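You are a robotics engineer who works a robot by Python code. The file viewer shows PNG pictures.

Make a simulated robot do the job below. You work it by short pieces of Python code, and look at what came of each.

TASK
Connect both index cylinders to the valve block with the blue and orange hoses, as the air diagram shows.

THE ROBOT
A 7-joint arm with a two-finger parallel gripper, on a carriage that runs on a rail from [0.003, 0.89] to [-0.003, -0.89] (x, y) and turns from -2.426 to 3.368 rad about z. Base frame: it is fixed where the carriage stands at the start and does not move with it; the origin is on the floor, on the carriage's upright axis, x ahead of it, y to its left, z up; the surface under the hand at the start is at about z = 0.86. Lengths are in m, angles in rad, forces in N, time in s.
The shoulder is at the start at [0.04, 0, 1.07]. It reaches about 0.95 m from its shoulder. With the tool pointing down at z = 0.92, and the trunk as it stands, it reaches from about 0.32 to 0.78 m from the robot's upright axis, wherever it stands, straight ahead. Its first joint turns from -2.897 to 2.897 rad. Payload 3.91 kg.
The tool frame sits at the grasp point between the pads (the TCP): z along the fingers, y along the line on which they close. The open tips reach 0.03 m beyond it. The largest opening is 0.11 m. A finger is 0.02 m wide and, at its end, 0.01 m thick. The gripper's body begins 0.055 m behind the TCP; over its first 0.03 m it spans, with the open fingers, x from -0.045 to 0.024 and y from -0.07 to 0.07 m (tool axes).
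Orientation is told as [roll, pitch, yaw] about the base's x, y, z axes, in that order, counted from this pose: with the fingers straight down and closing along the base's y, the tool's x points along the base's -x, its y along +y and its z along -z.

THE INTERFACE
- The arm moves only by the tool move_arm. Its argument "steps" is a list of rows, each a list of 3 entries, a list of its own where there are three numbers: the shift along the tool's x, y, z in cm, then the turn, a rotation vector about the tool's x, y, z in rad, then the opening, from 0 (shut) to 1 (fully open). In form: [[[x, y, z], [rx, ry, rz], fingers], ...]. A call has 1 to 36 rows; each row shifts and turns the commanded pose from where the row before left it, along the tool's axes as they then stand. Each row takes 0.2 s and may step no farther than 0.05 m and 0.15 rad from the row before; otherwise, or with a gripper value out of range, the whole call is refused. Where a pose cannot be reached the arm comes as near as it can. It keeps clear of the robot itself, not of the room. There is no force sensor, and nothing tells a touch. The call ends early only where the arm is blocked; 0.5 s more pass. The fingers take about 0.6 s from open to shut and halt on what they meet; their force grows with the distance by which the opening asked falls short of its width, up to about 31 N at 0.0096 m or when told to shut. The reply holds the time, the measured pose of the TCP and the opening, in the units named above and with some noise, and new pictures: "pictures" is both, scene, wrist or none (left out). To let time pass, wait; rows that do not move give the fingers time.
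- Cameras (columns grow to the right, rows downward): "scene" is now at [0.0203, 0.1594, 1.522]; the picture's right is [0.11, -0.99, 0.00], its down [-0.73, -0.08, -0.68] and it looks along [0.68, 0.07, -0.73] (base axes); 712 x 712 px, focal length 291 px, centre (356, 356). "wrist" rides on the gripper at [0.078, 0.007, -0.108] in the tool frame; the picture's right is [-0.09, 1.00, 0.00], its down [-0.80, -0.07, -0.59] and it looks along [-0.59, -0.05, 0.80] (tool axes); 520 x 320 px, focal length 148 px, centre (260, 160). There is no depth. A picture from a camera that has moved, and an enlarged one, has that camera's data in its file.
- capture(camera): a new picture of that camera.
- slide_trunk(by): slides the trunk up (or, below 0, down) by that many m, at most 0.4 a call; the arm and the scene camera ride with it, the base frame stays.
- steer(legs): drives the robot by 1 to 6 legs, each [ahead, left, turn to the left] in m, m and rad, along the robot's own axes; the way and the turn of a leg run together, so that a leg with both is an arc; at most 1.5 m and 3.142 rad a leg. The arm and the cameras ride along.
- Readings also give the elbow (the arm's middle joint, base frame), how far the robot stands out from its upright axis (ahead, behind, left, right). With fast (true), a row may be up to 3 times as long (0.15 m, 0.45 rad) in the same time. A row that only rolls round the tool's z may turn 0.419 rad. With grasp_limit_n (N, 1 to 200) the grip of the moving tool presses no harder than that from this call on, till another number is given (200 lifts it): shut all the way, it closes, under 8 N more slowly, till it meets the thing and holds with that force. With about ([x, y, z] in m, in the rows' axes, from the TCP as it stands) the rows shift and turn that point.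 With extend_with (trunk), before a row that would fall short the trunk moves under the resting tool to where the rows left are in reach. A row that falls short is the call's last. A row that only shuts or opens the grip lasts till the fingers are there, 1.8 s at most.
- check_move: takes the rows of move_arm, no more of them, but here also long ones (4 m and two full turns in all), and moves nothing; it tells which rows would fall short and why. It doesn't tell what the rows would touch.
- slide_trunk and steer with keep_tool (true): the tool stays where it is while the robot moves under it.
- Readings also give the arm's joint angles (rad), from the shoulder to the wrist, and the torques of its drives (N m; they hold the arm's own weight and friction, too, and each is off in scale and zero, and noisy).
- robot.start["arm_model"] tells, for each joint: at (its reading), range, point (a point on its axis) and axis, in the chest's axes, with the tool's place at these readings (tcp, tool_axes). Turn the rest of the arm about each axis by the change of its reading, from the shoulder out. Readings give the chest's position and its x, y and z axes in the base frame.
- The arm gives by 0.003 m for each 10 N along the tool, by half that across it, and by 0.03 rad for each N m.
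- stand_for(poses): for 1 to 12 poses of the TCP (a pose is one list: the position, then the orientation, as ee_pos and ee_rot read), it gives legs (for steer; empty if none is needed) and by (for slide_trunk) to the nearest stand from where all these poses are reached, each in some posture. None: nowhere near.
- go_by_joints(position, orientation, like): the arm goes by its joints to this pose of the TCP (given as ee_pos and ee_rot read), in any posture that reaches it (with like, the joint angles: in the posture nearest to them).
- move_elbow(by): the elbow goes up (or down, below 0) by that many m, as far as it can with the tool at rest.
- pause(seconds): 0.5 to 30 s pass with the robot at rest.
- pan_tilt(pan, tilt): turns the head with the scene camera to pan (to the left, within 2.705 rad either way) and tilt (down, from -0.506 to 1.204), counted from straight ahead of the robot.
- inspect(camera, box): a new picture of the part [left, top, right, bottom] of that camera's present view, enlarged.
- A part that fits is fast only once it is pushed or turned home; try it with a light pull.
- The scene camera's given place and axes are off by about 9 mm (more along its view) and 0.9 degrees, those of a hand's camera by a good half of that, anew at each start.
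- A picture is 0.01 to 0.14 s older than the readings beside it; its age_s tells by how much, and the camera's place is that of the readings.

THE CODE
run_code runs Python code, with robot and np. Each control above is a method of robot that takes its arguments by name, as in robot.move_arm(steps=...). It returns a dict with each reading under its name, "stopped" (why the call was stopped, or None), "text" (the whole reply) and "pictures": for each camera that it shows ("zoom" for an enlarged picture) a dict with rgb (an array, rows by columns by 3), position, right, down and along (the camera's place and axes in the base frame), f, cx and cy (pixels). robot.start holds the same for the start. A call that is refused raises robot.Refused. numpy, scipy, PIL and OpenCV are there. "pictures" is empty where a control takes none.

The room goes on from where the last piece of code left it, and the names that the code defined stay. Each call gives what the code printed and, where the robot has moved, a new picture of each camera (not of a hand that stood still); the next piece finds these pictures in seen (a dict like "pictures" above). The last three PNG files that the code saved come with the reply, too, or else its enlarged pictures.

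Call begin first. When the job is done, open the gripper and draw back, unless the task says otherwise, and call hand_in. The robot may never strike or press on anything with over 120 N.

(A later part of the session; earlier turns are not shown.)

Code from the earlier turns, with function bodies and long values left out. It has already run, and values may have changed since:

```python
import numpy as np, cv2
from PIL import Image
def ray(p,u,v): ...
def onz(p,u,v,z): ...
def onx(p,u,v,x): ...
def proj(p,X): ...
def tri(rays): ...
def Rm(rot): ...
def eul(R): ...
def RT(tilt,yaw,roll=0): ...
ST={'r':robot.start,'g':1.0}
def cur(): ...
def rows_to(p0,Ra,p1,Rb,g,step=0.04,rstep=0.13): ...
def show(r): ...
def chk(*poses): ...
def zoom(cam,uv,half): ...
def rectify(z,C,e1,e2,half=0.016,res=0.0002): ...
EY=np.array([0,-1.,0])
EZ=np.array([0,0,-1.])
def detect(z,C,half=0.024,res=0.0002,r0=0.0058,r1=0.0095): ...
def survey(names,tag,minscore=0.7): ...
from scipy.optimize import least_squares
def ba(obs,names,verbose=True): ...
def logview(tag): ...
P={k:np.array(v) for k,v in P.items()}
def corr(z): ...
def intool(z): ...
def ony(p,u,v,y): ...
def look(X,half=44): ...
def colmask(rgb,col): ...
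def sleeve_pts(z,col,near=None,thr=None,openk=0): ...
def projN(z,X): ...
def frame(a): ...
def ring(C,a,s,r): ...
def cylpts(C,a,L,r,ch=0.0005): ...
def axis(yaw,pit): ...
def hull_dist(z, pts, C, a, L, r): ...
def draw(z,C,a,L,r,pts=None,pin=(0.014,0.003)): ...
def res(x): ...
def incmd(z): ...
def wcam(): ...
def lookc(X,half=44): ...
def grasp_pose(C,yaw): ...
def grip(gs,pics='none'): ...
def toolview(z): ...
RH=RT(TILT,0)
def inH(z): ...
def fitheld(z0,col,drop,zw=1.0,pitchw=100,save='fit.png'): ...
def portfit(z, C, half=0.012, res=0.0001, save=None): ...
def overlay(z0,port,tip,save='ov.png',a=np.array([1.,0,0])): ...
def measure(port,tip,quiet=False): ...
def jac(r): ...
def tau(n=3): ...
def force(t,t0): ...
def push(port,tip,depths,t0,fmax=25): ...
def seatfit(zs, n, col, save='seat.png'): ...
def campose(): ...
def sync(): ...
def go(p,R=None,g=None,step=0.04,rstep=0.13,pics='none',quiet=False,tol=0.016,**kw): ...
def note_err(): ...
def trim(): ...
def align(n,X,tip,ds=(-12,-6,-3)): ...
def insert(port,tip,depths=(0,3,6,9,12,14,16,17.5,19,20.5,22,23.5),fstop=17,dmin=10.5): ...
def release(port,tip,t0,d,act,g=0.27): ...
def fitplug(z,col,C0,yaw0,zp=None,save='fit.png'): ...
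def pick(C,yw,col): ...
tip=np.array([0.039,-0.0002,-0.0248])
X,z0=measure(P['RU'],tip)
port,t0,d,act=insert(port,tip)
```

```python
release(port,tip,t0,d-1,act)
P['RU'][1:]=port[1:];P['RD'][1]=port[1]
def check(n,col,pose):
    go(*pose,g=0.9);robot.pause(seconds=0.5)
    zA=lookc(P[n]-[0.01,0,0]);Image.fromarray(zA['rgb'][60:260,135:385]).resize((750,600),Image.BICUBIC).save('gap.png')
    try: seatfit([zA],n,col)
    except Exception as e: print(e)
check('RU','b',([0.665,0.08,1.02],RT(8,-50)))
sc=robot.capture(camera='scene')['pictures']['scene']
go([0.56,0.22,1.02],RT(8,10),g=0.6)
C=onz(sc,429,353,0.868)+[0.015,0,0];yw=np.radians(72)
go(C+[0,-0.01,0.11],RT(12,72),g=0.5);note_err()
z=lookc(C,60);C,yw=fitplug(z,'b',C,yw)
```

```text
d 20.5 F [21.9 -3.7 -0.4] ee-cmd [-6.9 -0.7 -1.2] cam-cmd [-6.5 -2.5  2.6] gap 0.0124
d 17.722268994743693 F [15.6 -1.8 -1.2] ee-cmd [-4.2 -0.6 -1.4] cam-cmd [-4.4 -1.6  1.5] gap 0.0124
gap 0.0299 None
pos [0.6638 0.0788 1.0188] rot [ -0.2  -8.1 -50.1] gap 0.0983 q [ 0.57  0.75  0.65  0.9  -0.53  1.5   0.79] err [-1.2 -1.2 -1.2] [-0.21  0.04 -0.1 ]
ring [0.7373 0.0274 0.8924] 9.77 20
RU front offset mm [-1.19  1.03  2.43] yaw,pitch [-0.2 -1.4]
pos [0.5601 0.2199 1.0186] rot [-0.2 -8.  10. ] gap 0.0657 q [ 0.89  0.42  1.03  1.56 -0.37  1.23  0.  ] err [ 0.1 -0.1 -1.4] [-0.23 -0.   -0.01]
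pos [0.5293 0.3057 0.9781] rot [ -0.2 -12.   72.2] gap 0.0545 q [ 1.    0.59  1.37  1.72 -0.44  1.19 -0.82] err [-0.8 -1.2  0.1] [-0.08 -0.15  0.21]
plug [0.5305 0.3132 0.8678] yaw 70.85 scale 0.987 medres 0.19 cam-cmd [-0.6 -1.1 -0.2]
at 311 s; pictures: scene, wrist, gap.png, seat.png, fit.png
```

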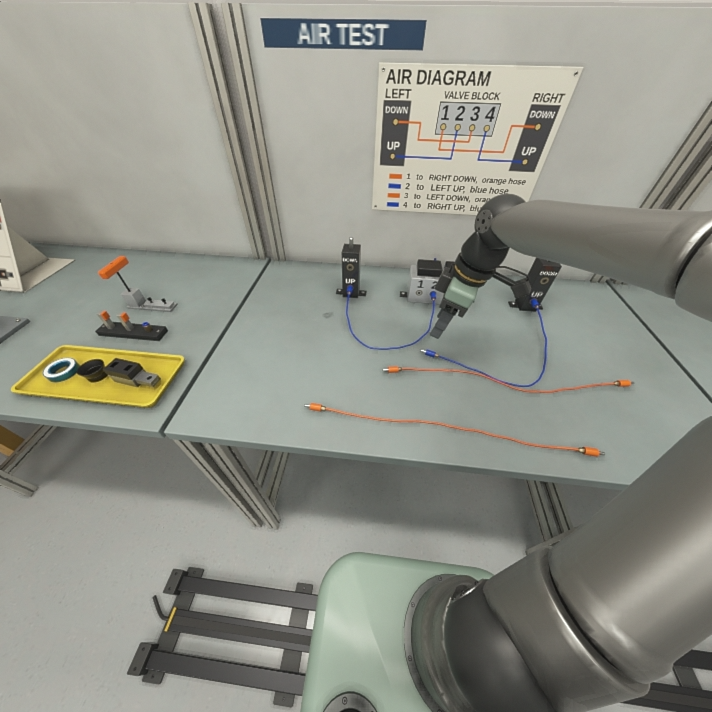

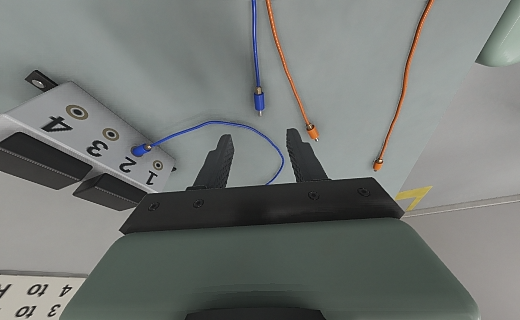

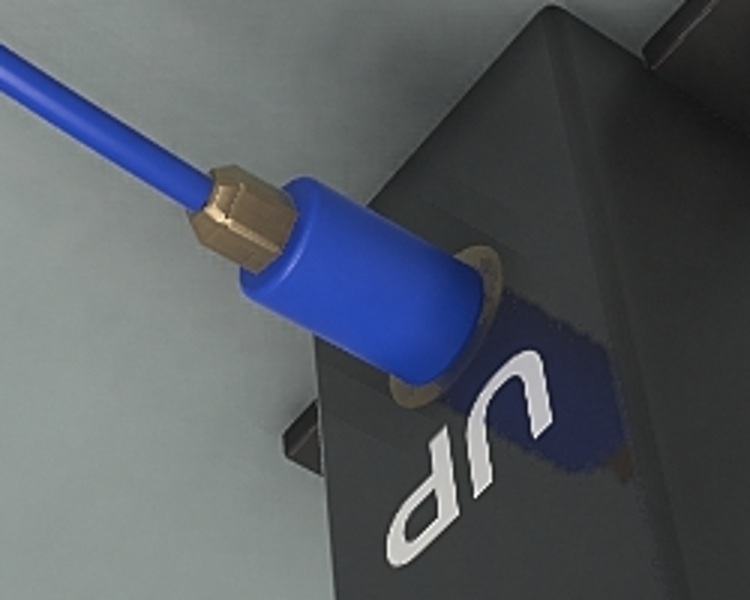

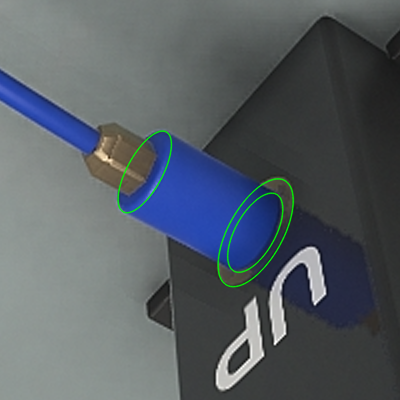

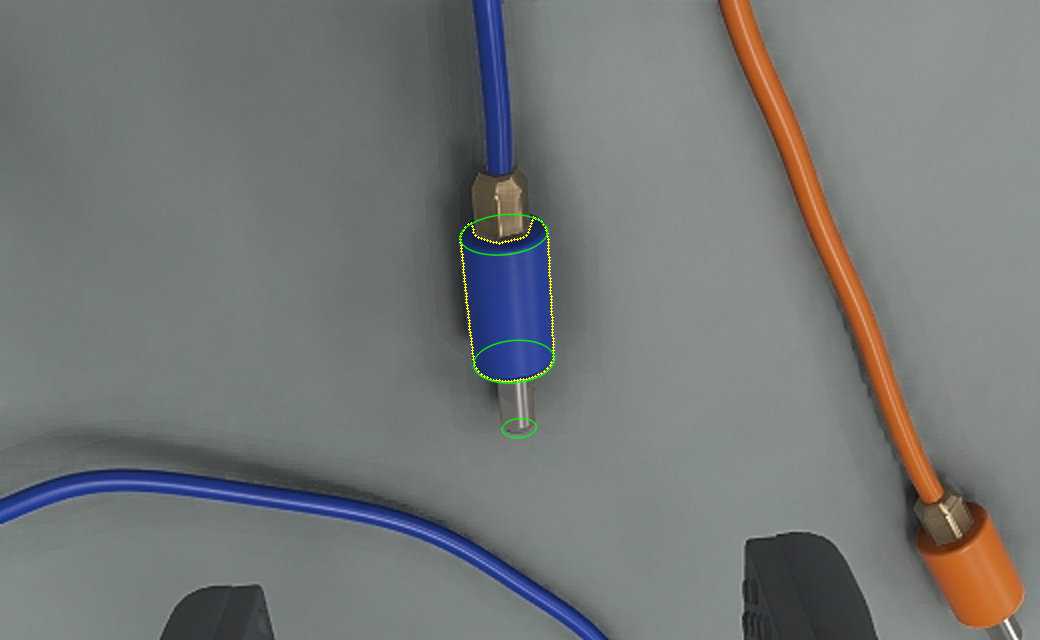

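```python
print(ST['r']['elbow'])
r=robot.move_elbow(by=0.08);ST['r']=r;show(r)
note_err()
def hover(C,yw,g=0.3):
    p,R=grasp_pose(C,yw)
    go(p+[0,0,0.045],R,g=g);note_err();trim()
    go(p+[0,0,0.03],R,quiet=True);robot.pause(seconds=0.5)
hover(C,yw)
tip=pick(C,yw,'b')
```

```text
[0.19, 0.1175, 1.2296]
t 312.6 pos [0.5292 0.306  0.9779] rot [  0.  -12.   72.1] gap 0.0545 stop None
  q [0.543, 0.288, 0.625, 1.719, 0.031, 1.11, -1.218] tau [-0.62, -17.33, 1.48, -10.45, 0.02, 0.32, 0.1] elbow [0.1717, 0.2276, 1.2791]
pos [0.5246 0.2964 0.9376] rot [  0.  -29.8  70.8] gap 0.0323 q [ 0.76  0.32  0.7   1.88  0.38  0.92 -1.55] err [-0.6 -1.7 -0.2] [-0.19  0.07 -0.09]
trim [-0.5 -1.1  0. ] [-0.12 -0.1   0.06] from [[-0.6, -1.1, 0.2], [-0.6, -0.6, -0.2], [-0.1, -1.6, 0.2]]
plug [0.5308 0.3118 0.8678] yaw 71.01 scale 0.995 medres 0.42 cam-cmd [ 0.7  0.  -1. ]
touch -1 [ 0.  -0.1 -3.4] 0.8925450310412392
plug [0.5298 0.311  0.8687] yaw 71.14 scale 0.969 medres 0.56 cam-cmd [ 1.1  0.3 -0.9]
 along 14.9 lat 0.7 dyaw 0.1
plug [0.5297 0.3103 0.8687] yaw 70.62 scale 0.971 medres 0.51 cam-cmd [ 0.8  0.6 -1.8]
 along 15.3 lat -0.1 dyaw -0.5
gap 0.0126 None
pos [0.5246 0.297  0.9326] rot [  0.2 -30.   71. ] gap 0.0126 q [ 0.76  0.33  0.7   1.88  0.38  0.92 -1.57] err [ 0.   1.1 -0.9] [0.03 0.2  0.02]
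held [ 27.57  -1.08 -31.19] yaw,pitch [0.66 0.01] tip [ 51.27  -0.8  -31.18]
at 329 s; pictures: scene, wrist, fit.png, held.png
```

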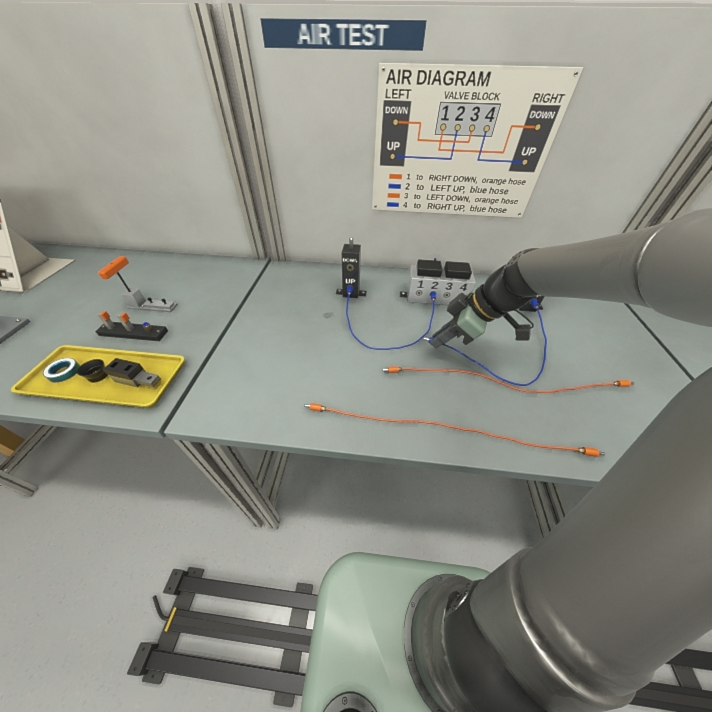

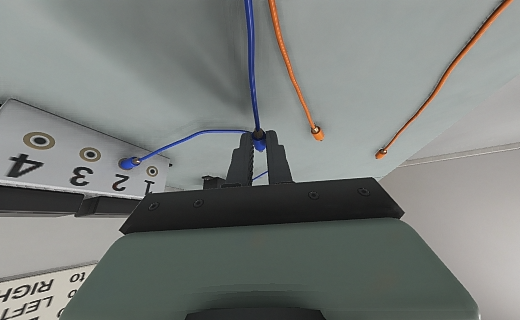

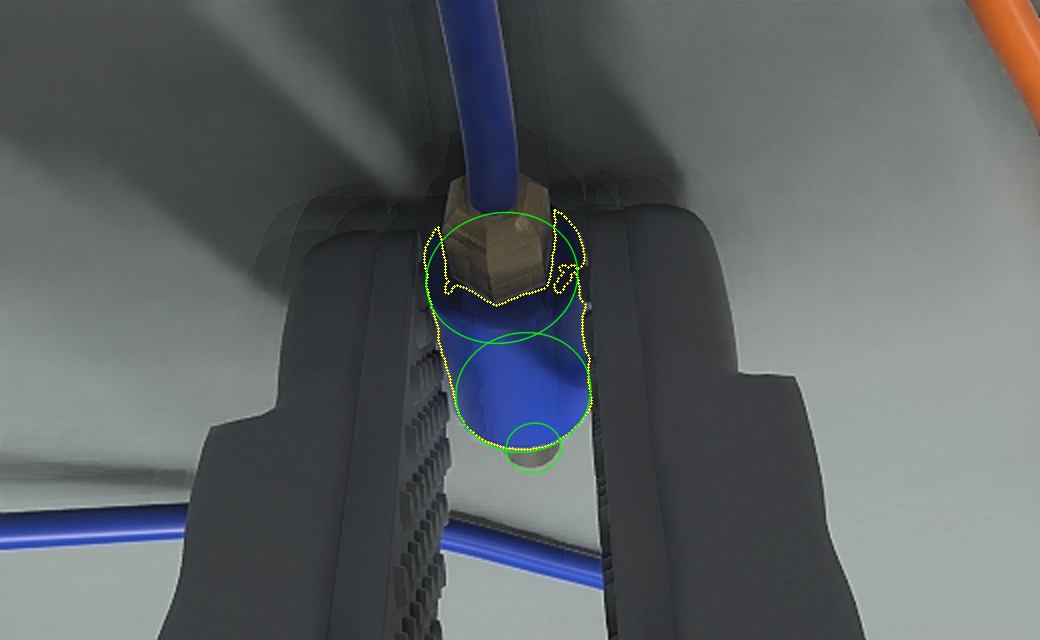

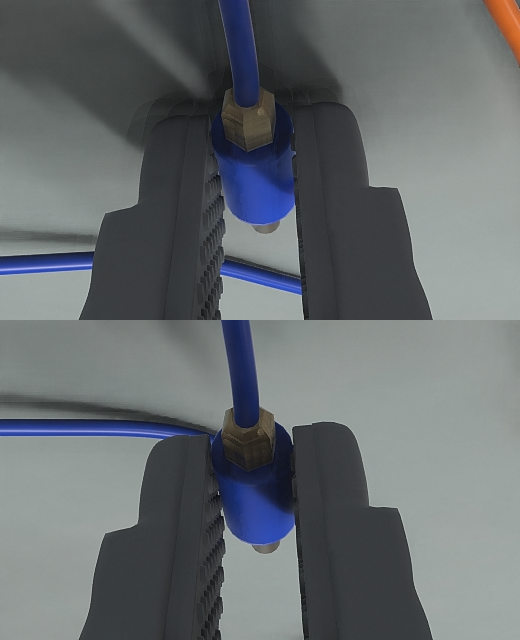

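```python
def tip_from_px(u,v,x=0.0395):
    # u: pin centre column, v: far edge row of the pin in zoom((260,140),44)
    return np.array([x,-0.0004+(u-266)*0.0002,-0.0248+(v-238)*0.000225-(x-0.040)*0.5])
tip=tip_from_px(266.5,233,0.0392);print(tip)
for k,o in zip('1234',[0.038,0,-0.038,-0.076]): P[k]=np.array([0.7378,0.2958+o,0.8958])
go([0.58,0.25,0.945],RT(30,35),step=0.02,rstep=0.1)
go([0.635,0.22,0.94],RH,step=0.02,rstep=0.1)
go(P['4']-tip+[-0.035,0,0.008],RH,step=0.02)
X,z0=measure(P['4'],tip)
```

```text
[ 0.0392 -0.0003 -0.0255]
pos [0.5813 0.2524 0.945 ] rot [  0.2 -30.1  34.7] gap 0.0126 q [ 0.62  0.3   0.51  1.85  0.34  0.67 -1.  ] err [1.3 2.4 0. ] [ 0.17  0.02 -0.19]
pos [0.6352 0.2202 0.9386] rot [  0.  -29.8  -0.2] gap 0.0126 q [ 0.23  0.35  0.14  1.74  0.01  0.53 -0.12] err [ 0.2  0.2 -1.4] [ 0.    0.21 -0.17]
pos [0.6639 0.2192 0.9264] rot [ -0.1 -29.7   0.2] gap 0.0126 q [ 0.21  0.44  0.13  1.66 -0.    0.54 -0.11] err [ 0.3 -0.9 -2.9] [-0.1   0.32  0.11]
port-tip mm [35.    0.41 -7.34] port [0.7378 0.2202 0.8965] r 9.46 168 cam-cmd [ 1.  -0.5 -3. ]
at 334 s; pictures: scene, wrist, port.png, ov.png
```

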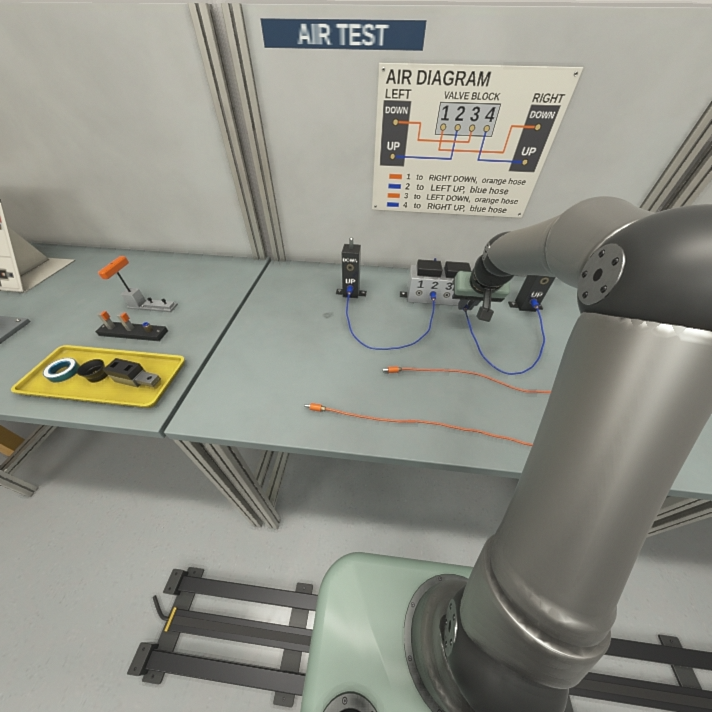

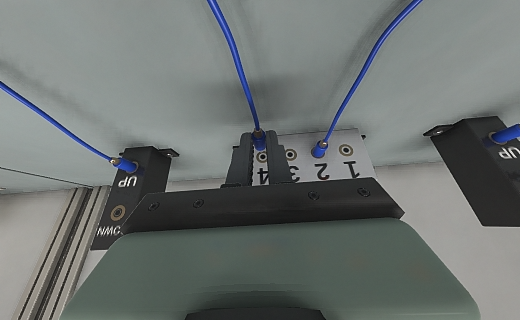

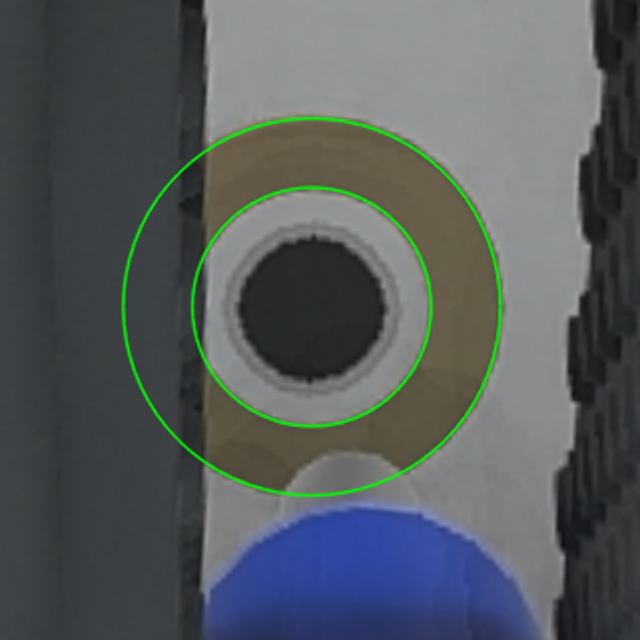

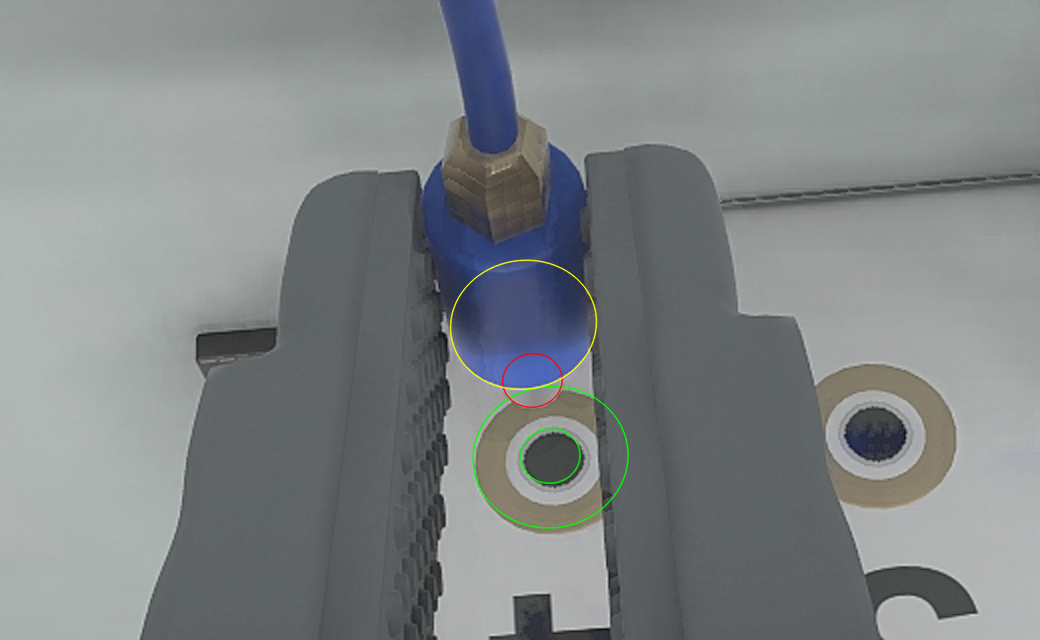

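```python
port=align('4',X,tip)
port,t0,d,act=insert(port,tip)
```

```text
port-tip mm [12.   -1.09  0.15] port [0.7378 0.2191 0.8966] r 9.51 158 cam-cmd [ 0.4  1.2 -1.9]
port-tip mm [ 6.   -0.14 -0.54] port [0.7378 0.219  0.8961] r 9.53 118 cam-cmd [ 0.3  0.8 -1.2]
port-tip mm [ 3.    0.53 -0.59] port [0.7378 0.2196 0.8957] r 9.54 104 cam-cmd [-0.2  1.4 -1.2]
d 0 act -1.2 F [ 2.9  0.  -2.2] yz [0.2194 0.8959] gap 0.0126
d 3 act 1.5 F [ 4.4  0.4 -2.5] yz [0.2194 0.8959] gap 0.0126
d 6 act 4.2 F [ 4.9  0.3 -1.8] yz [0.2194 0.8961] gap 0.0126
d 9 act 6.3 F [ 9.3  0.4 -1.9] yz [0.2194 0.8961] gap 0.0126
d 12 act 9.1 F [ 9.6  0.5 -0.8] yz [0.2194 0.8961] gap 0.0126
d 14 act 10.5 F [10.2  0.7 -1.4] yz [0.2194 0.8961] gap 0.0126
d 16 act 10.3 F [15.5  0.5 -1.5] yz [0.2194 0.8961] gap 0.0126
d 17.5 act 10.7 F [20.6  0.7 -0.9] yz [0.2194 0.8961] gap 0.0126
at 355 s; pictures: scene, wrist, port.png, ov.png, in.png
```

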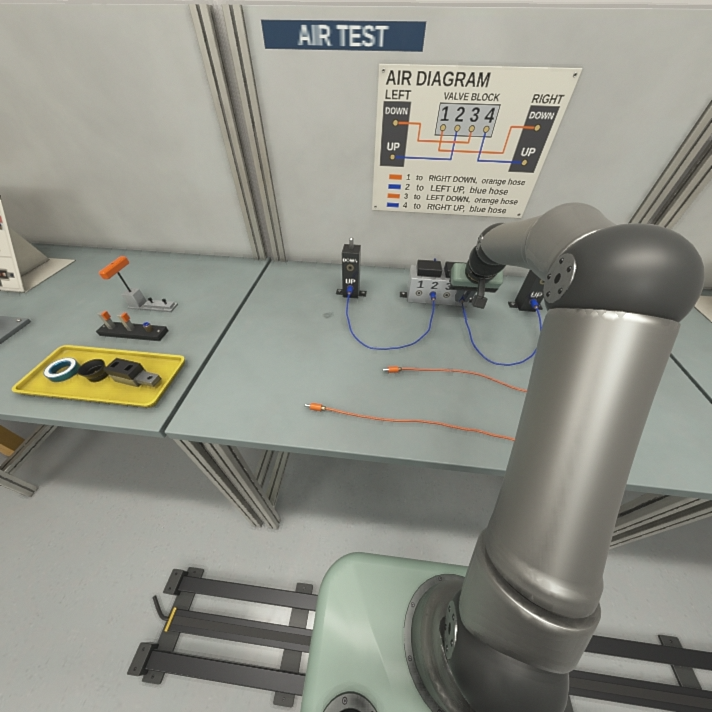

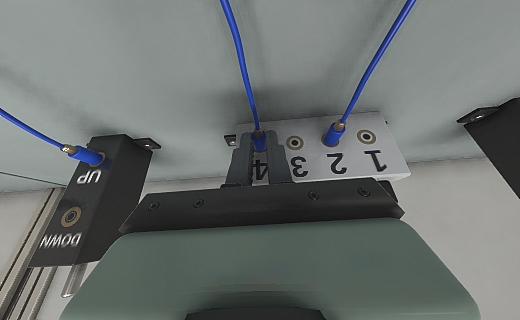

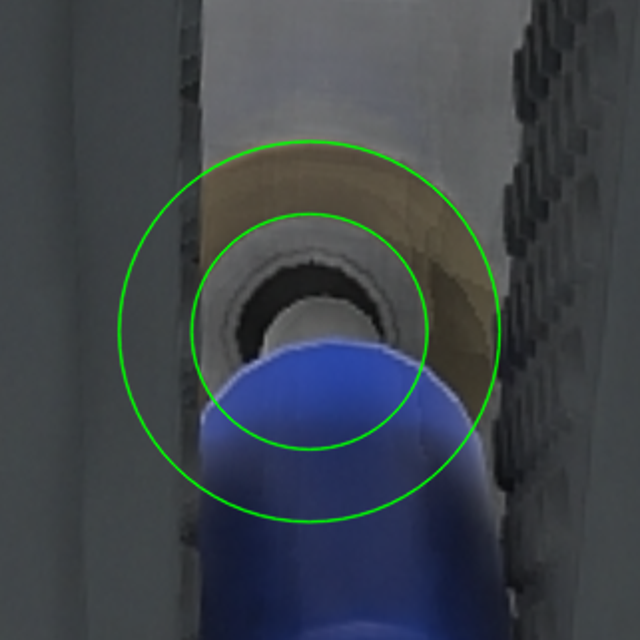

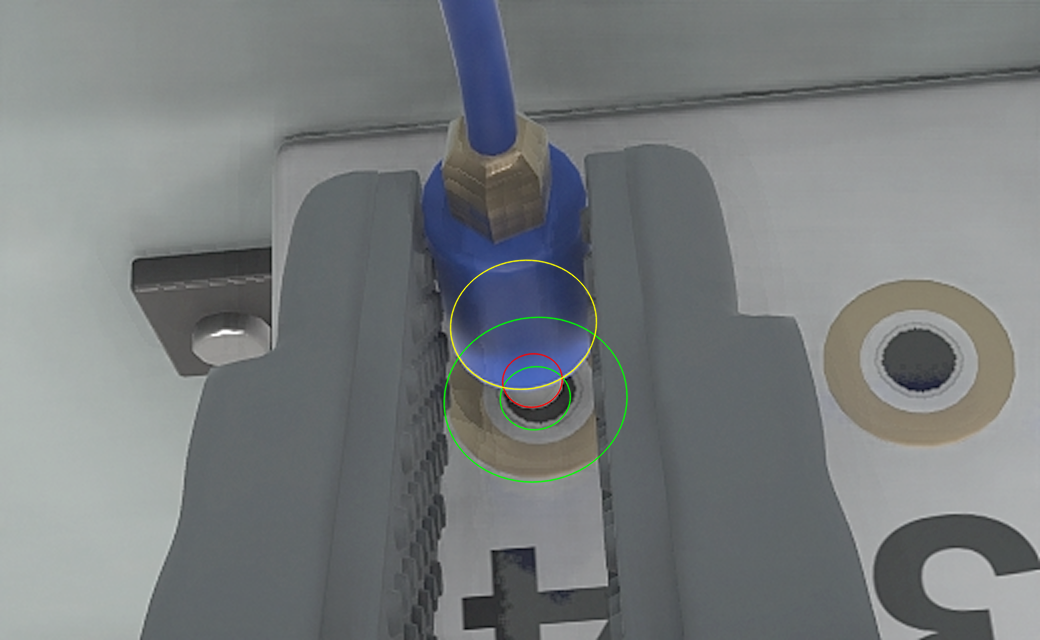

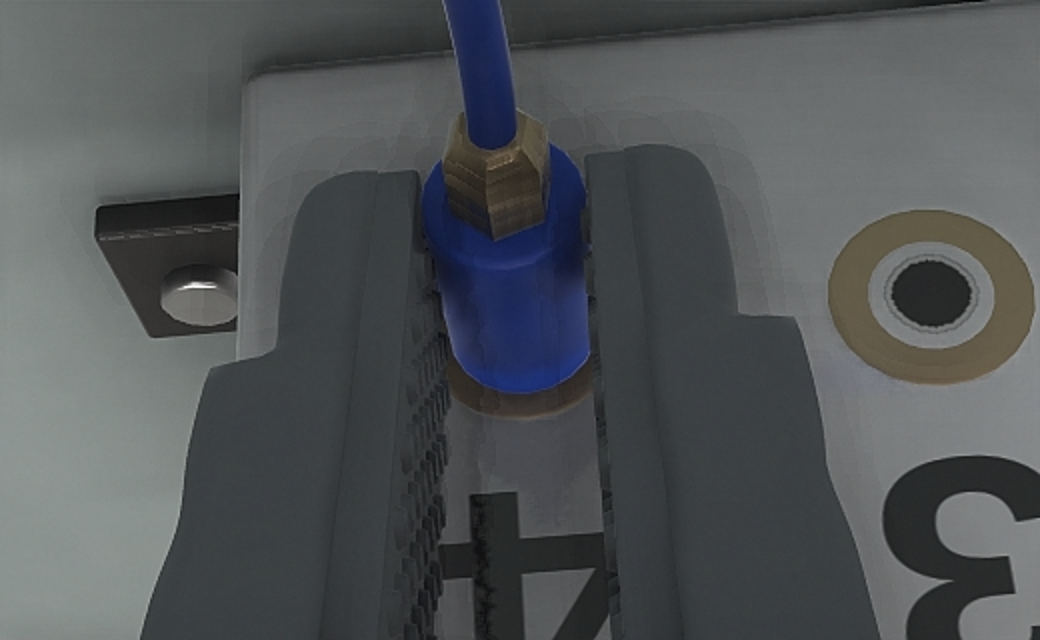

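```python
release(port,tip,t0,d-0.5,act,g=0.23)
P['4'][1:]=port[1:]
check('4','b',([0.67,0.27,1.02],RT(5,-45)))
sc=robot.capture(camera='scene')['pictures']['scene']
go([0.52,0.05,1.02],RT(8,-70),g=0.6)
C=np.array([0.483,-0.10,0.868]);yw=np.radians(-80)
go(C+[0,0.01,0.11],RT(12,-80),g=0.5);note_err()
z=lookc(C,60);C,yw=fitplug(z,'o',C,yw)
```

```text
d 18.0 F [21.   0.6 -1.3] ee-cmd [-7.6  0.1 -0.8] cam-cmd [-5.3  1.6  3. ] gap 0.0126
d 15.22816396264435 F [13.1  0.4 -1.2] ee-cmd [-5.   0.1 -1. ] cam-cmd [-3.3  2.2  1.5] gap 0.0126
gap 0.0247 None
pos [0.6696 0.2717 1.0178] rot [ -0.2  -4.7 -45.1] gap 0.0994 q [-0.05  0.64 -0.08  0.98 -0.01  1.46  0.77] err [-0.4  1.7 -2.2] [ 0.05  0.37 -0.11]
ring [0.7378 0.2175 0.8942] 9.38 46
4 front offset mm [ 0.25 -0.17 -0.1 ] yaw,pitch [-1.1 -1.3]
pos [0.5215 0.0512 1.022 ] rot [ -0.2  -8.1 -69.9] gap 0.0666 q [ 0.2   0.32 -0.27  1.49 -0.01  1.24  0.77] err [1.5 1.2 2. ] [-0.19  0.11  0.08]
pos [ 0.485  -0.089   0.9757] rot [  0.3 -11.9 -80. ] gap 0.0553 q [ 0.39  0.44 -0.36  1.46  0.02  1.1   0.68] err [ 2.   1.  -2.3] [ 0.19 -0.25  0.02]
plug [ 0.487  -0.1021  0.8678] yaw -81.62 scale 0.992 medres 0.21 cam-cmd [ 1.1  2.  -2.5]
at 369 s; pictures: scene, wrist, gap.png, seat.png, fit.png
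```

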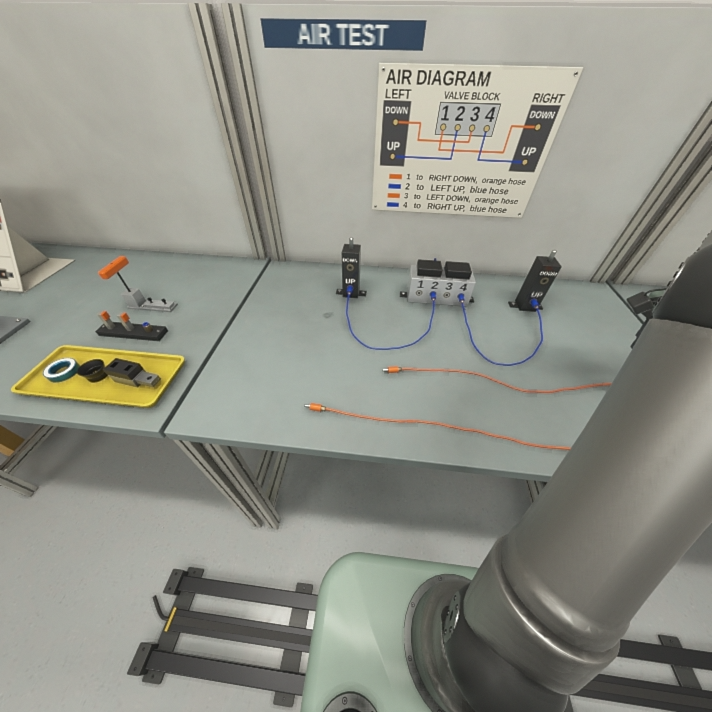

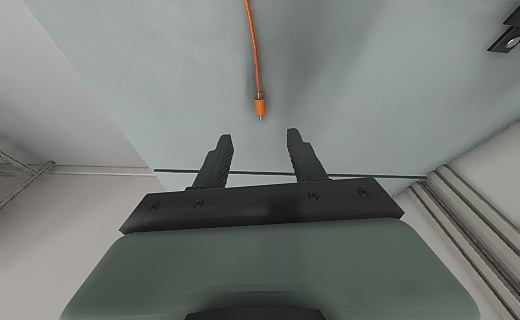

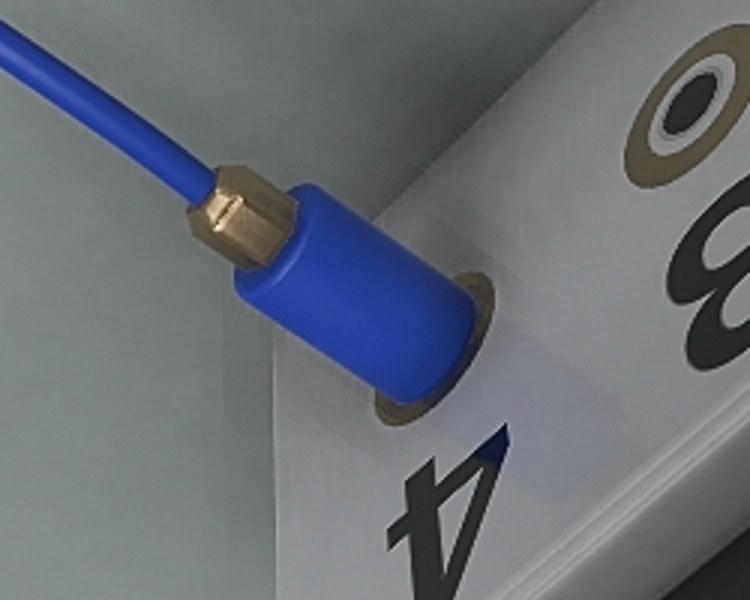

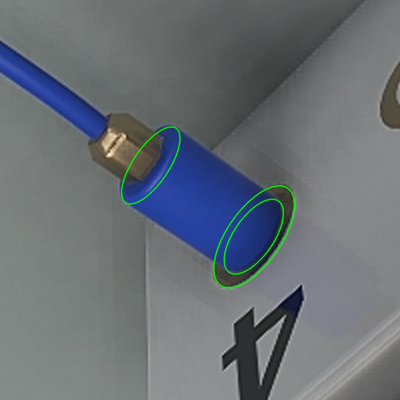

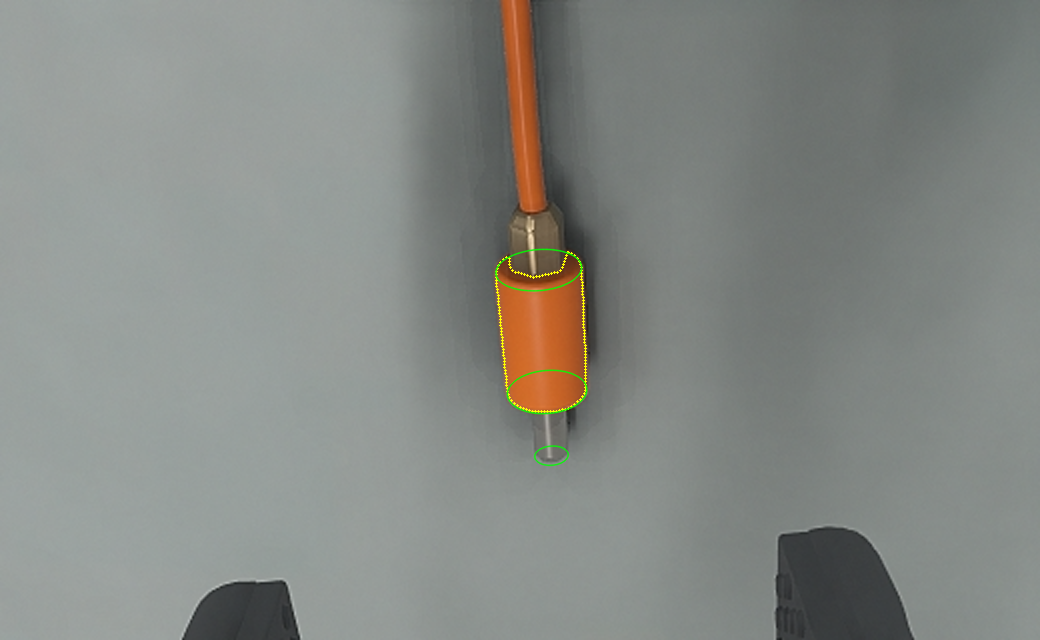

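```python
hover(C,yw)
tip=pick(C,yw,'o')
```

```text
pos [ 0.4861 -0.0843  0.9368] rot [ -0.2 -29.8 -81.8] gap 0.0335 q [ 0.16  0.41 -0.51  1.72 -0.28  0.72  1.02] err [ 1.4  2.  -1. ] [ 0.18  0.23 -0.31]
trim [ 1.7  1.9 -1.8] [ 0.22  0.04 -0.11] from [[1.8, 1.7, -2.6], [1.6, 2.1, -1.1]]
plug [ 0.4889 -0.0982  0.8678] yaw -81.71 scale 0.98 medres 0.48 cam-cmd [ 0.1  0.5 -0.7]
touch -2 [-0.1  0.2 -3.5] 0.8915764129715281
plug [ 0.4893 -0.1004  0.8678] yaw -81.65 scale 0.963 medres 0.56 cam-cmd [-0.9  0.6 -0.2]
 along 18.2 lat 0.0 dyaw 0.1
plug [ 0.4894 -0.1004  0.8678] yaw -81.65 scale 0.971 medres 0.9 cam-cmd [-2.1  1.9 -2.6]
 along 16.0 lat 0.1 dyaw -0.0
gap 0.0127 None
pos [ 0.4859 -0.0839  0.9315] rot [ -0.2 -30.2 -81.3] gap 0.0127 q [ 0.15  0.42 -0.52  1.73 -0.28  0.7   1.02] err [-1.   0.6 -1.1] [-0.22  0.17  0.23]
held [ 29.32  -0.96 -31.28] yaw,pitch [0.02 0.01] tip [ 53.02  -0.96 -31.28]
at 386 s; pictures: scene, wrist, fit.png, held.png
```

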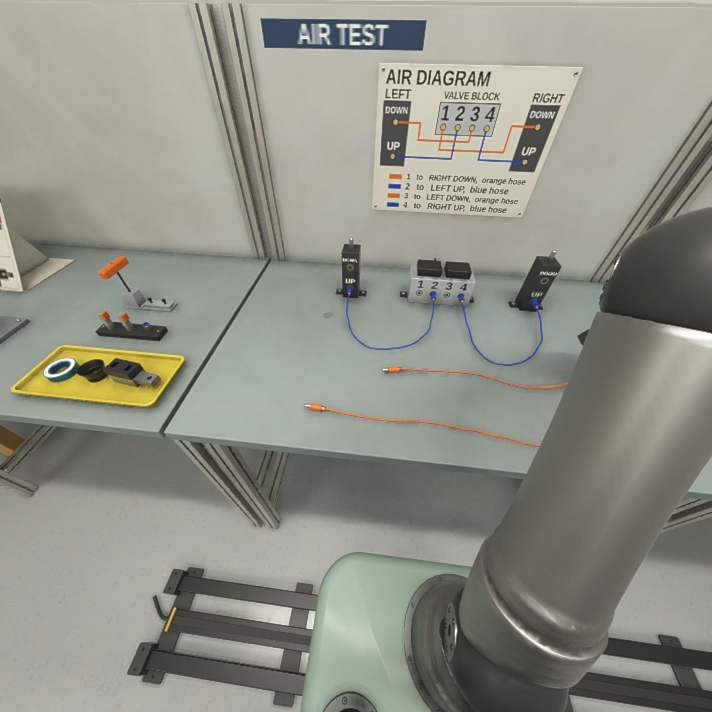

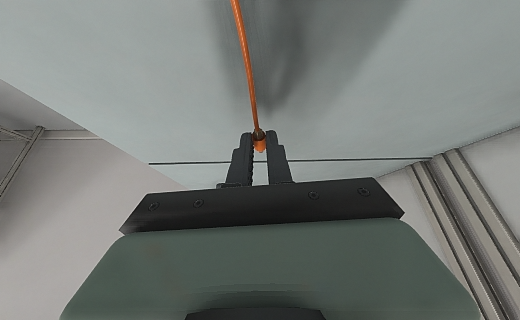

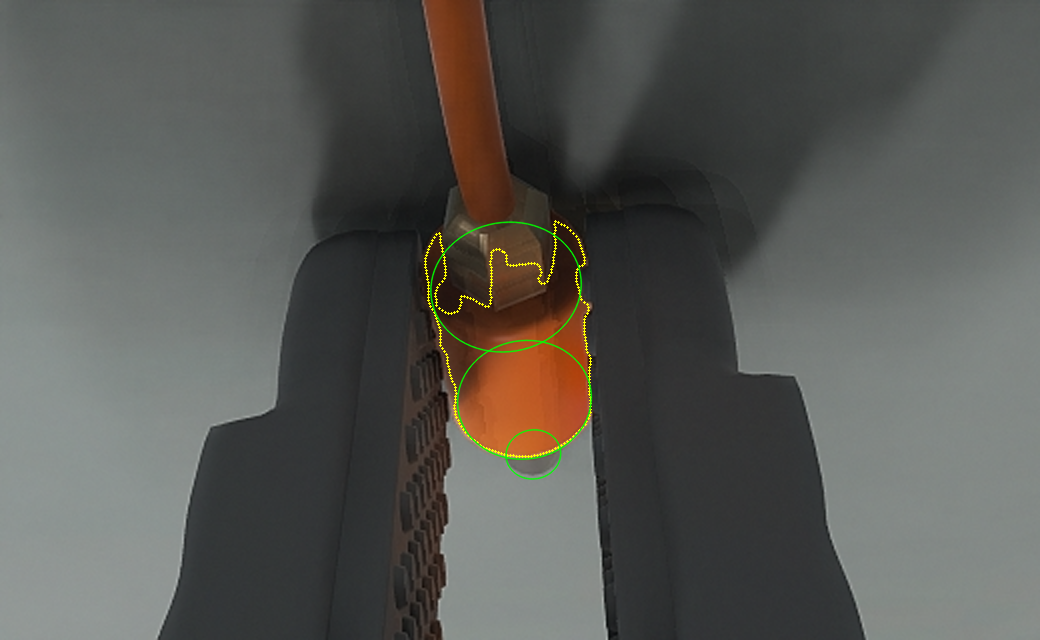

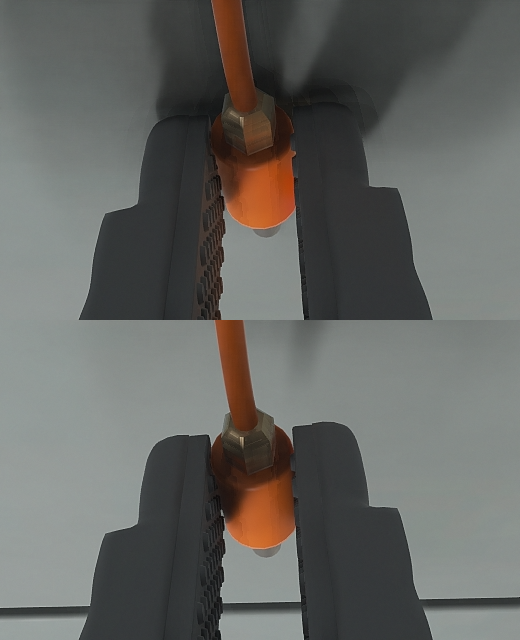

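```python
tip=tip_from_px(266.5,237.5,0.0407);print(tip)
P['RD']=np.array([0.7373,0.0275,0.9582])
go([0.52,-0.18,0.96],RT(30,-70),step=0.02,rstep=0.1)
go([0.61,-0.11,0.99],RT(30,-25),step=0.02,rstep=0.1)
go([0.645,-0.02,1.0],RH,step=0.02,rstep=0.1)
go(P['RD']-tip+[-0.035,0,0.008],RH,step=0.02)
X,z0=measure(P['RD'],tip)
```

```text
[ 0.0407 -0.0003 -0.0253]
pos [ 0.5191 -0.1794  0.9614] rot [  0.3 -30.1 -70.1] gap 0.0127 q [ 0.46  0.54 -0.34  1.41 -0.1   0.74  0.57] err [-0.9  0.6  1.4] [-0.04 -0.28  0.07]
pos [ 0.6081 -0.1106  0.9907] rot [  0.1 -30.1 -25. ] gap 0.0127 q [ 0.68  0.55  0.07  1.29  0.08  0.79 -0.23] err [-1.9 -0.6  0.7] [ 0.01 -0.09  0.05]
pos [ 0.6435 -0.0183  0.9987] rot [  0.3 -30.    0.1] gap 0.0127 q [ 0.71  0.55  0.26  1.28  0.15  0.87 -0.58] err [-1.5  1.7 -1.3] [0.25 0.03 0.2 ]
pos [0.6616 0.029  0.9906] rot [ -0.3 -30.2   0.2] gap 0.0127 q [ 0.61  0.52  0.25  1.35  0.12  0.81 -0.49] err [ 0.   1.2 -0.9] [-0.3  -0.2   0.06]
port-tip mm [35.   -0.96 -7.92] port [0.7373 0.0265 0.9583] r 9.83 191 cam-cmd [ 0.8  1.9 -1. ]
at 393 s; pictures: scene, wrist, port.png, ov.png
```

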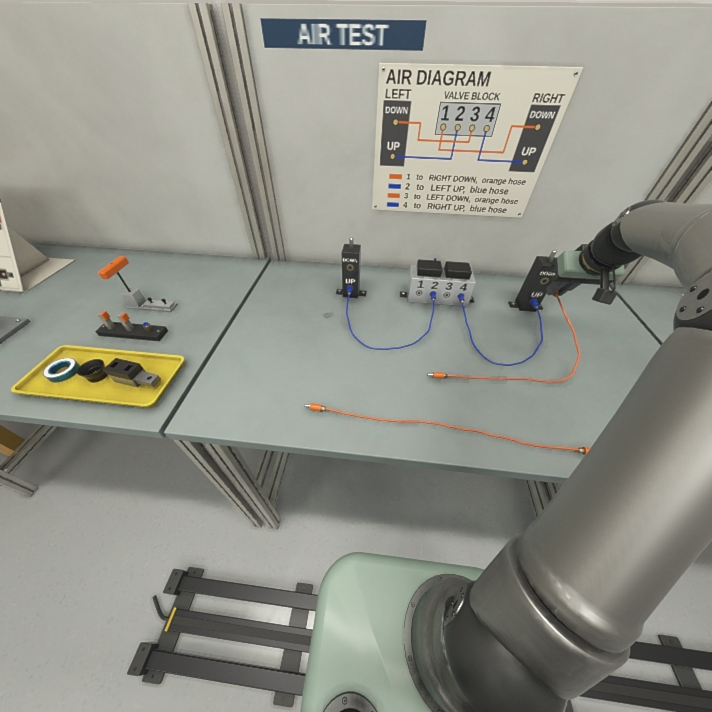

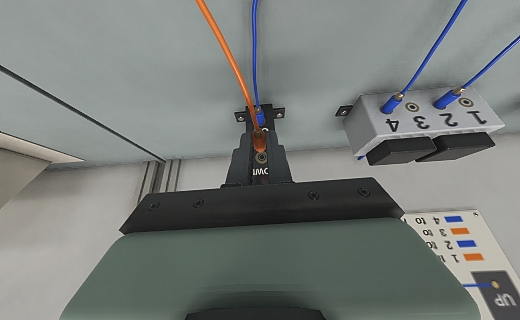

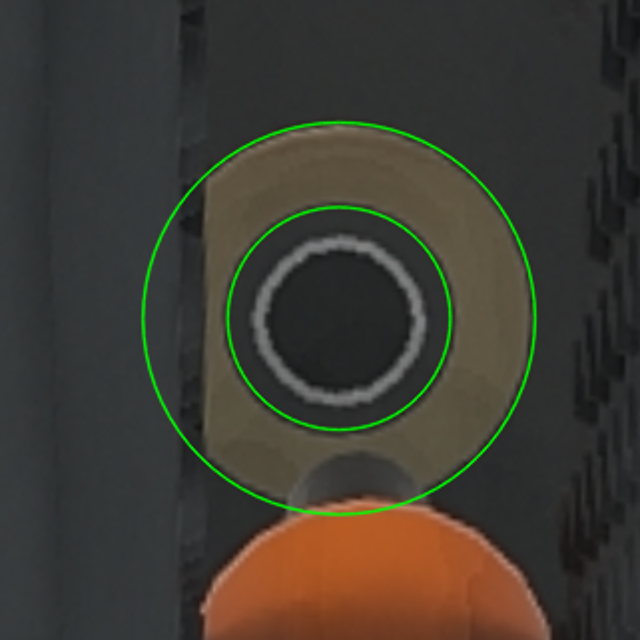

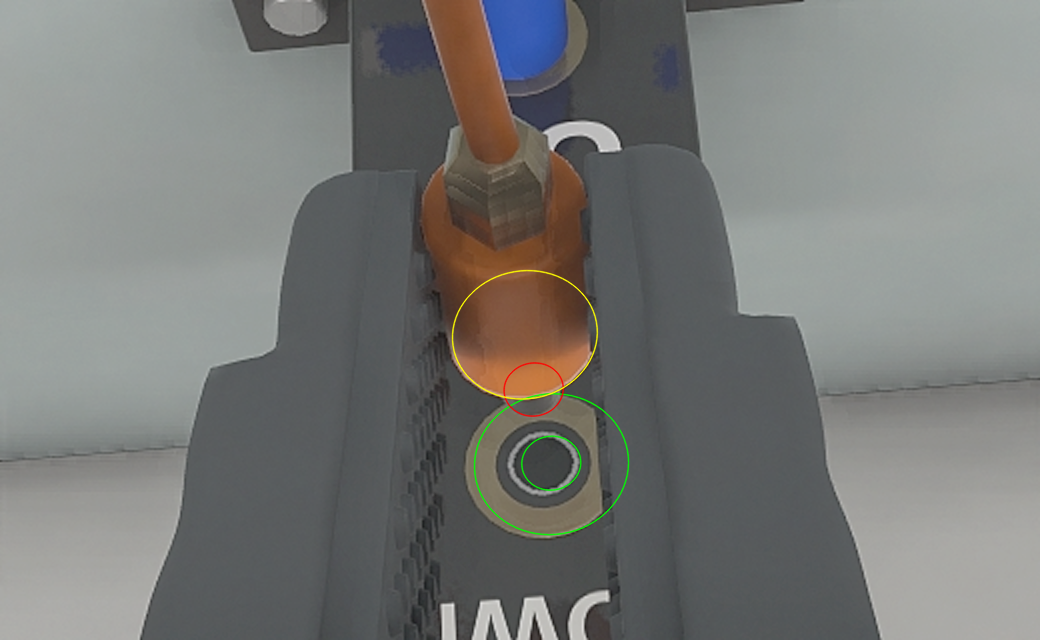

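```python
from scipy.ndimage import map_coordinates
def portfit(z,C,half=0.012,res=0.0001,save=None):
    im,g=rectify(z,C,EY,EZ,half+0.004,res)
    f=cv2.GaussianBlur(im.astype(np.float32),(0,0),1.5);ch=(f[...,0]-f[...,2])/(f.mean(2)+10)
    om=cv2.dilate((((f[...,0]-f[...,1])/(f[...,0]+10))>0.27).astype(np.uint8),np.ones((9,9),np.uint8))>0
    c=np.array([len(g)//2]*2,float)
    n=int(0.0098/res);gg=np.arange(-n,n+1)*res;rr=np.hypot(*np.meshgrid(gg,gg))
    T=((rr>0.0058)&(rr<0.0095)).astype(np.float32)-0.7*(rr<=0.0055)
    m=cv2.matchTemplate(np.clip(ch,0,0.3)*(~om).astype(np.float32),T.astype(np.float32),cv2.TM_CCORR);_,s,_,(i,j)=cv2.minMaxLoc(m)
    c=np.array([i+n,j+n],float)
    for it in range(3):
        E=[];rs=np.arange(35,120,0.5)
        for t in np.linspace(0,2*np.pi,120,endpoint=False):
            d=np.array([np.cos(t),np.sin(t)]);v=map_coordinates(ch,[c[1]+rs*d[1],c[0]+rs*d[0]],order=1)
            gr=np.gradient(v)
            for k,(lo,hi,sg) in enumerate([(48,68,1),(85,105,-1)]):
                sel=(rs>lo)&(rs<hi);q=np.argmax(sg*gr[sel]);rq=rs[sel][q];e=c+rq*d
                if sg*gr[sel][q]>0.008 and v[np.argmin(abs(rs-(rq+sg*6)))]>0.15 and not om[int(np.clip(e[1],0,len(g)-1)),int(np.clip(e[0],0,len(g)-1))]: E.append((*e,k))
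        E=np.array(E)
        fres=lambda x:np.r_[np.hypot(E[:,0]-x[0],E[:,1]-x[1])-np.where(E[:,2]==0,x[2]*x[3],x[2]),(x[3]-0.6)*100]
        s=least_squares(fres,[*c,96,0.6],loss='cauchy',f_scale=1.0);c=s.x[:2]
    X=C+(g[0]+c[0]*res)*EY+(g[0]+c[1]*res)*EZ
    nin=(abs(fres(s.x))<1.5).sum()
    if save:
        im=im.copy()
        for r_ in (s.x[2],s.x[2]*s.x[3]): cv2.circle(im,tuple(np.round(c*16).astype(int)),int(r_*16),(0,255,0),1,cv2.LINE_AA,4)
        Image.fromarray(im).resize((640,640)).save(save)
    return X,s.x[2]*res,s.x[3],nin
port=align('RD',X,tip)
```

```text
port-tip mm [12.    1.68  0.57] port [0.7373 0.0282 0.9588] r 9.83 118 cam-cmd [-0.9 -0.2 -1.1]
port-tip mm [ 6.   -0.26 -0.17] port [0.7373 0.028  0.9587] r 9.88 125 cam-cmd [ 0.1 -1.1 -1.8]
port-tip mm [ 3.   -0.57 -0.16] port [0.7373 0.0275 0.9586] r 9.89 111 cam-cmd [-0.5  0.9 -1.5]
at 397 s; pictures: scene, wrist, port.png, ov.png
```

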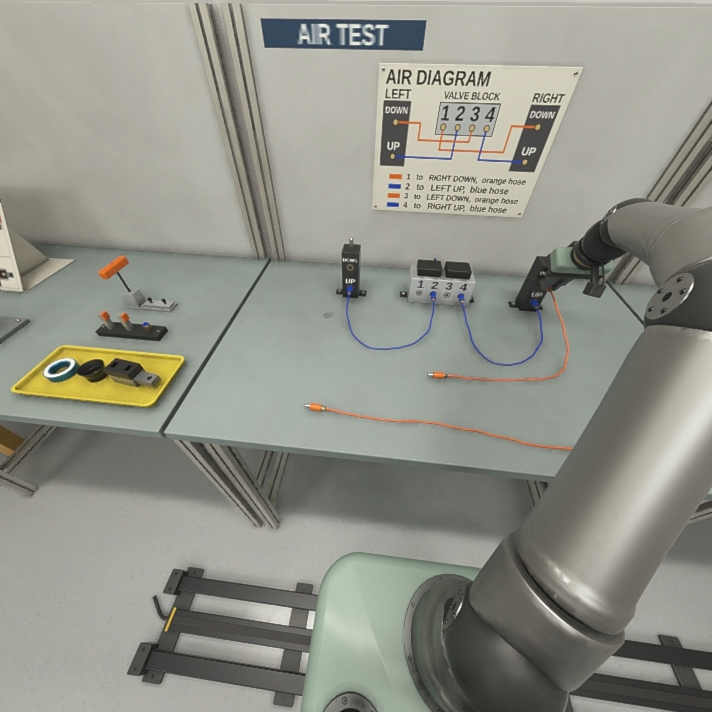

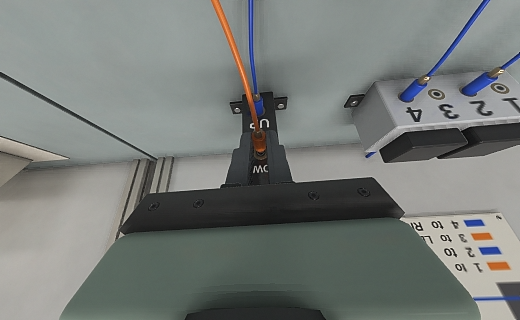

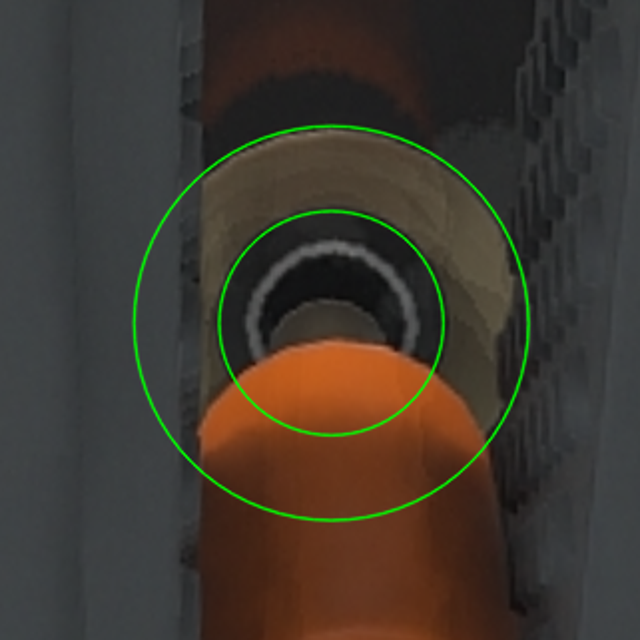

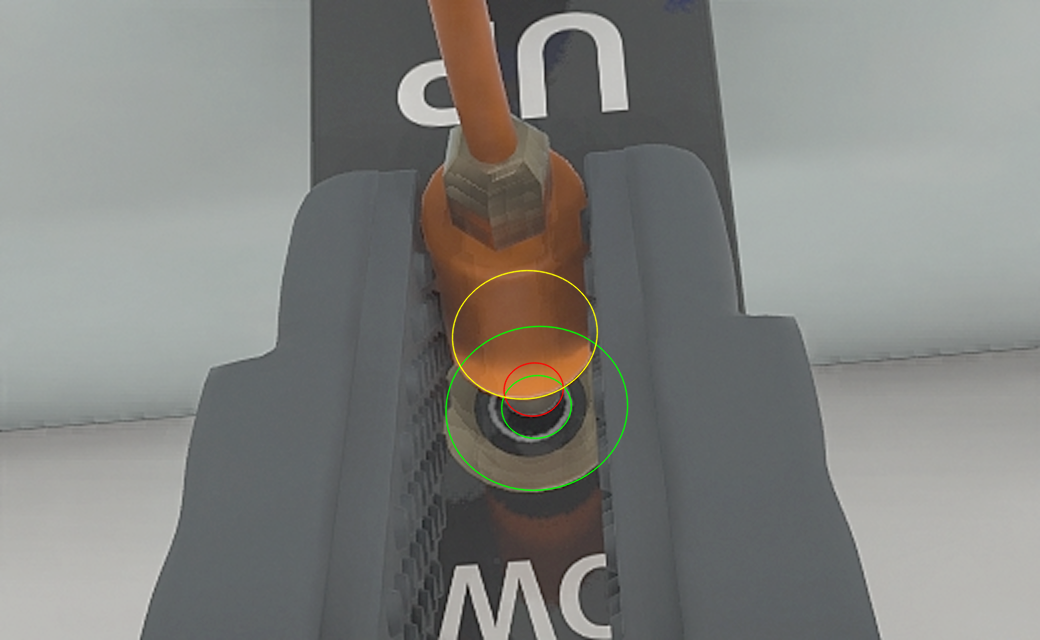

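```python
port,t0,d,act=insert(port,tip)
```

```text
d 0 act -0.4 F [0.  0.2 0.1] yz [0.0277 0.9586] gap 0.0127
d 3 act 0.9 F [ 0.7 -0.2 -0.3] yz [0.0277 0.9586] gap 0.0127
d 6 act 4.2 F [2.2 0.4 0.8] yz [0.0277 0.9586] gap 0.0127
d 9 act 6.0 F [ 6.3 -0.  -0.2] yz [0.0277 0.9586] gap 0.0127
d 12 act 6.7 F [ 9.7 -1.8 -0.4] yz [0.0277 0.9586] gap 0.0127
d 14 act 7.7 F [12.7 -2.4 -0. ] yz [0.0278 0.9586] gap 0.0127
d 16 act 11.0 F [ 9.5 -1.9 -0.5] yz [0.0278 0.9586] gap 0.0127
d 17.5 act 12.5 F [ 9.4 -1.9 -0.6] yz [0.0279 0.9586] gap 0.0127
d 19 act 12.8 F [15.6 -2.4 -0.1] yz [0.0279 0.9586] gap 0.0127
d 20.5 act 12.4 F [18.1 -2.8  3.3] yz [0.028  0.9586] gap 0.0127
at 418 s; pictures: scene, wrist, in.png
```

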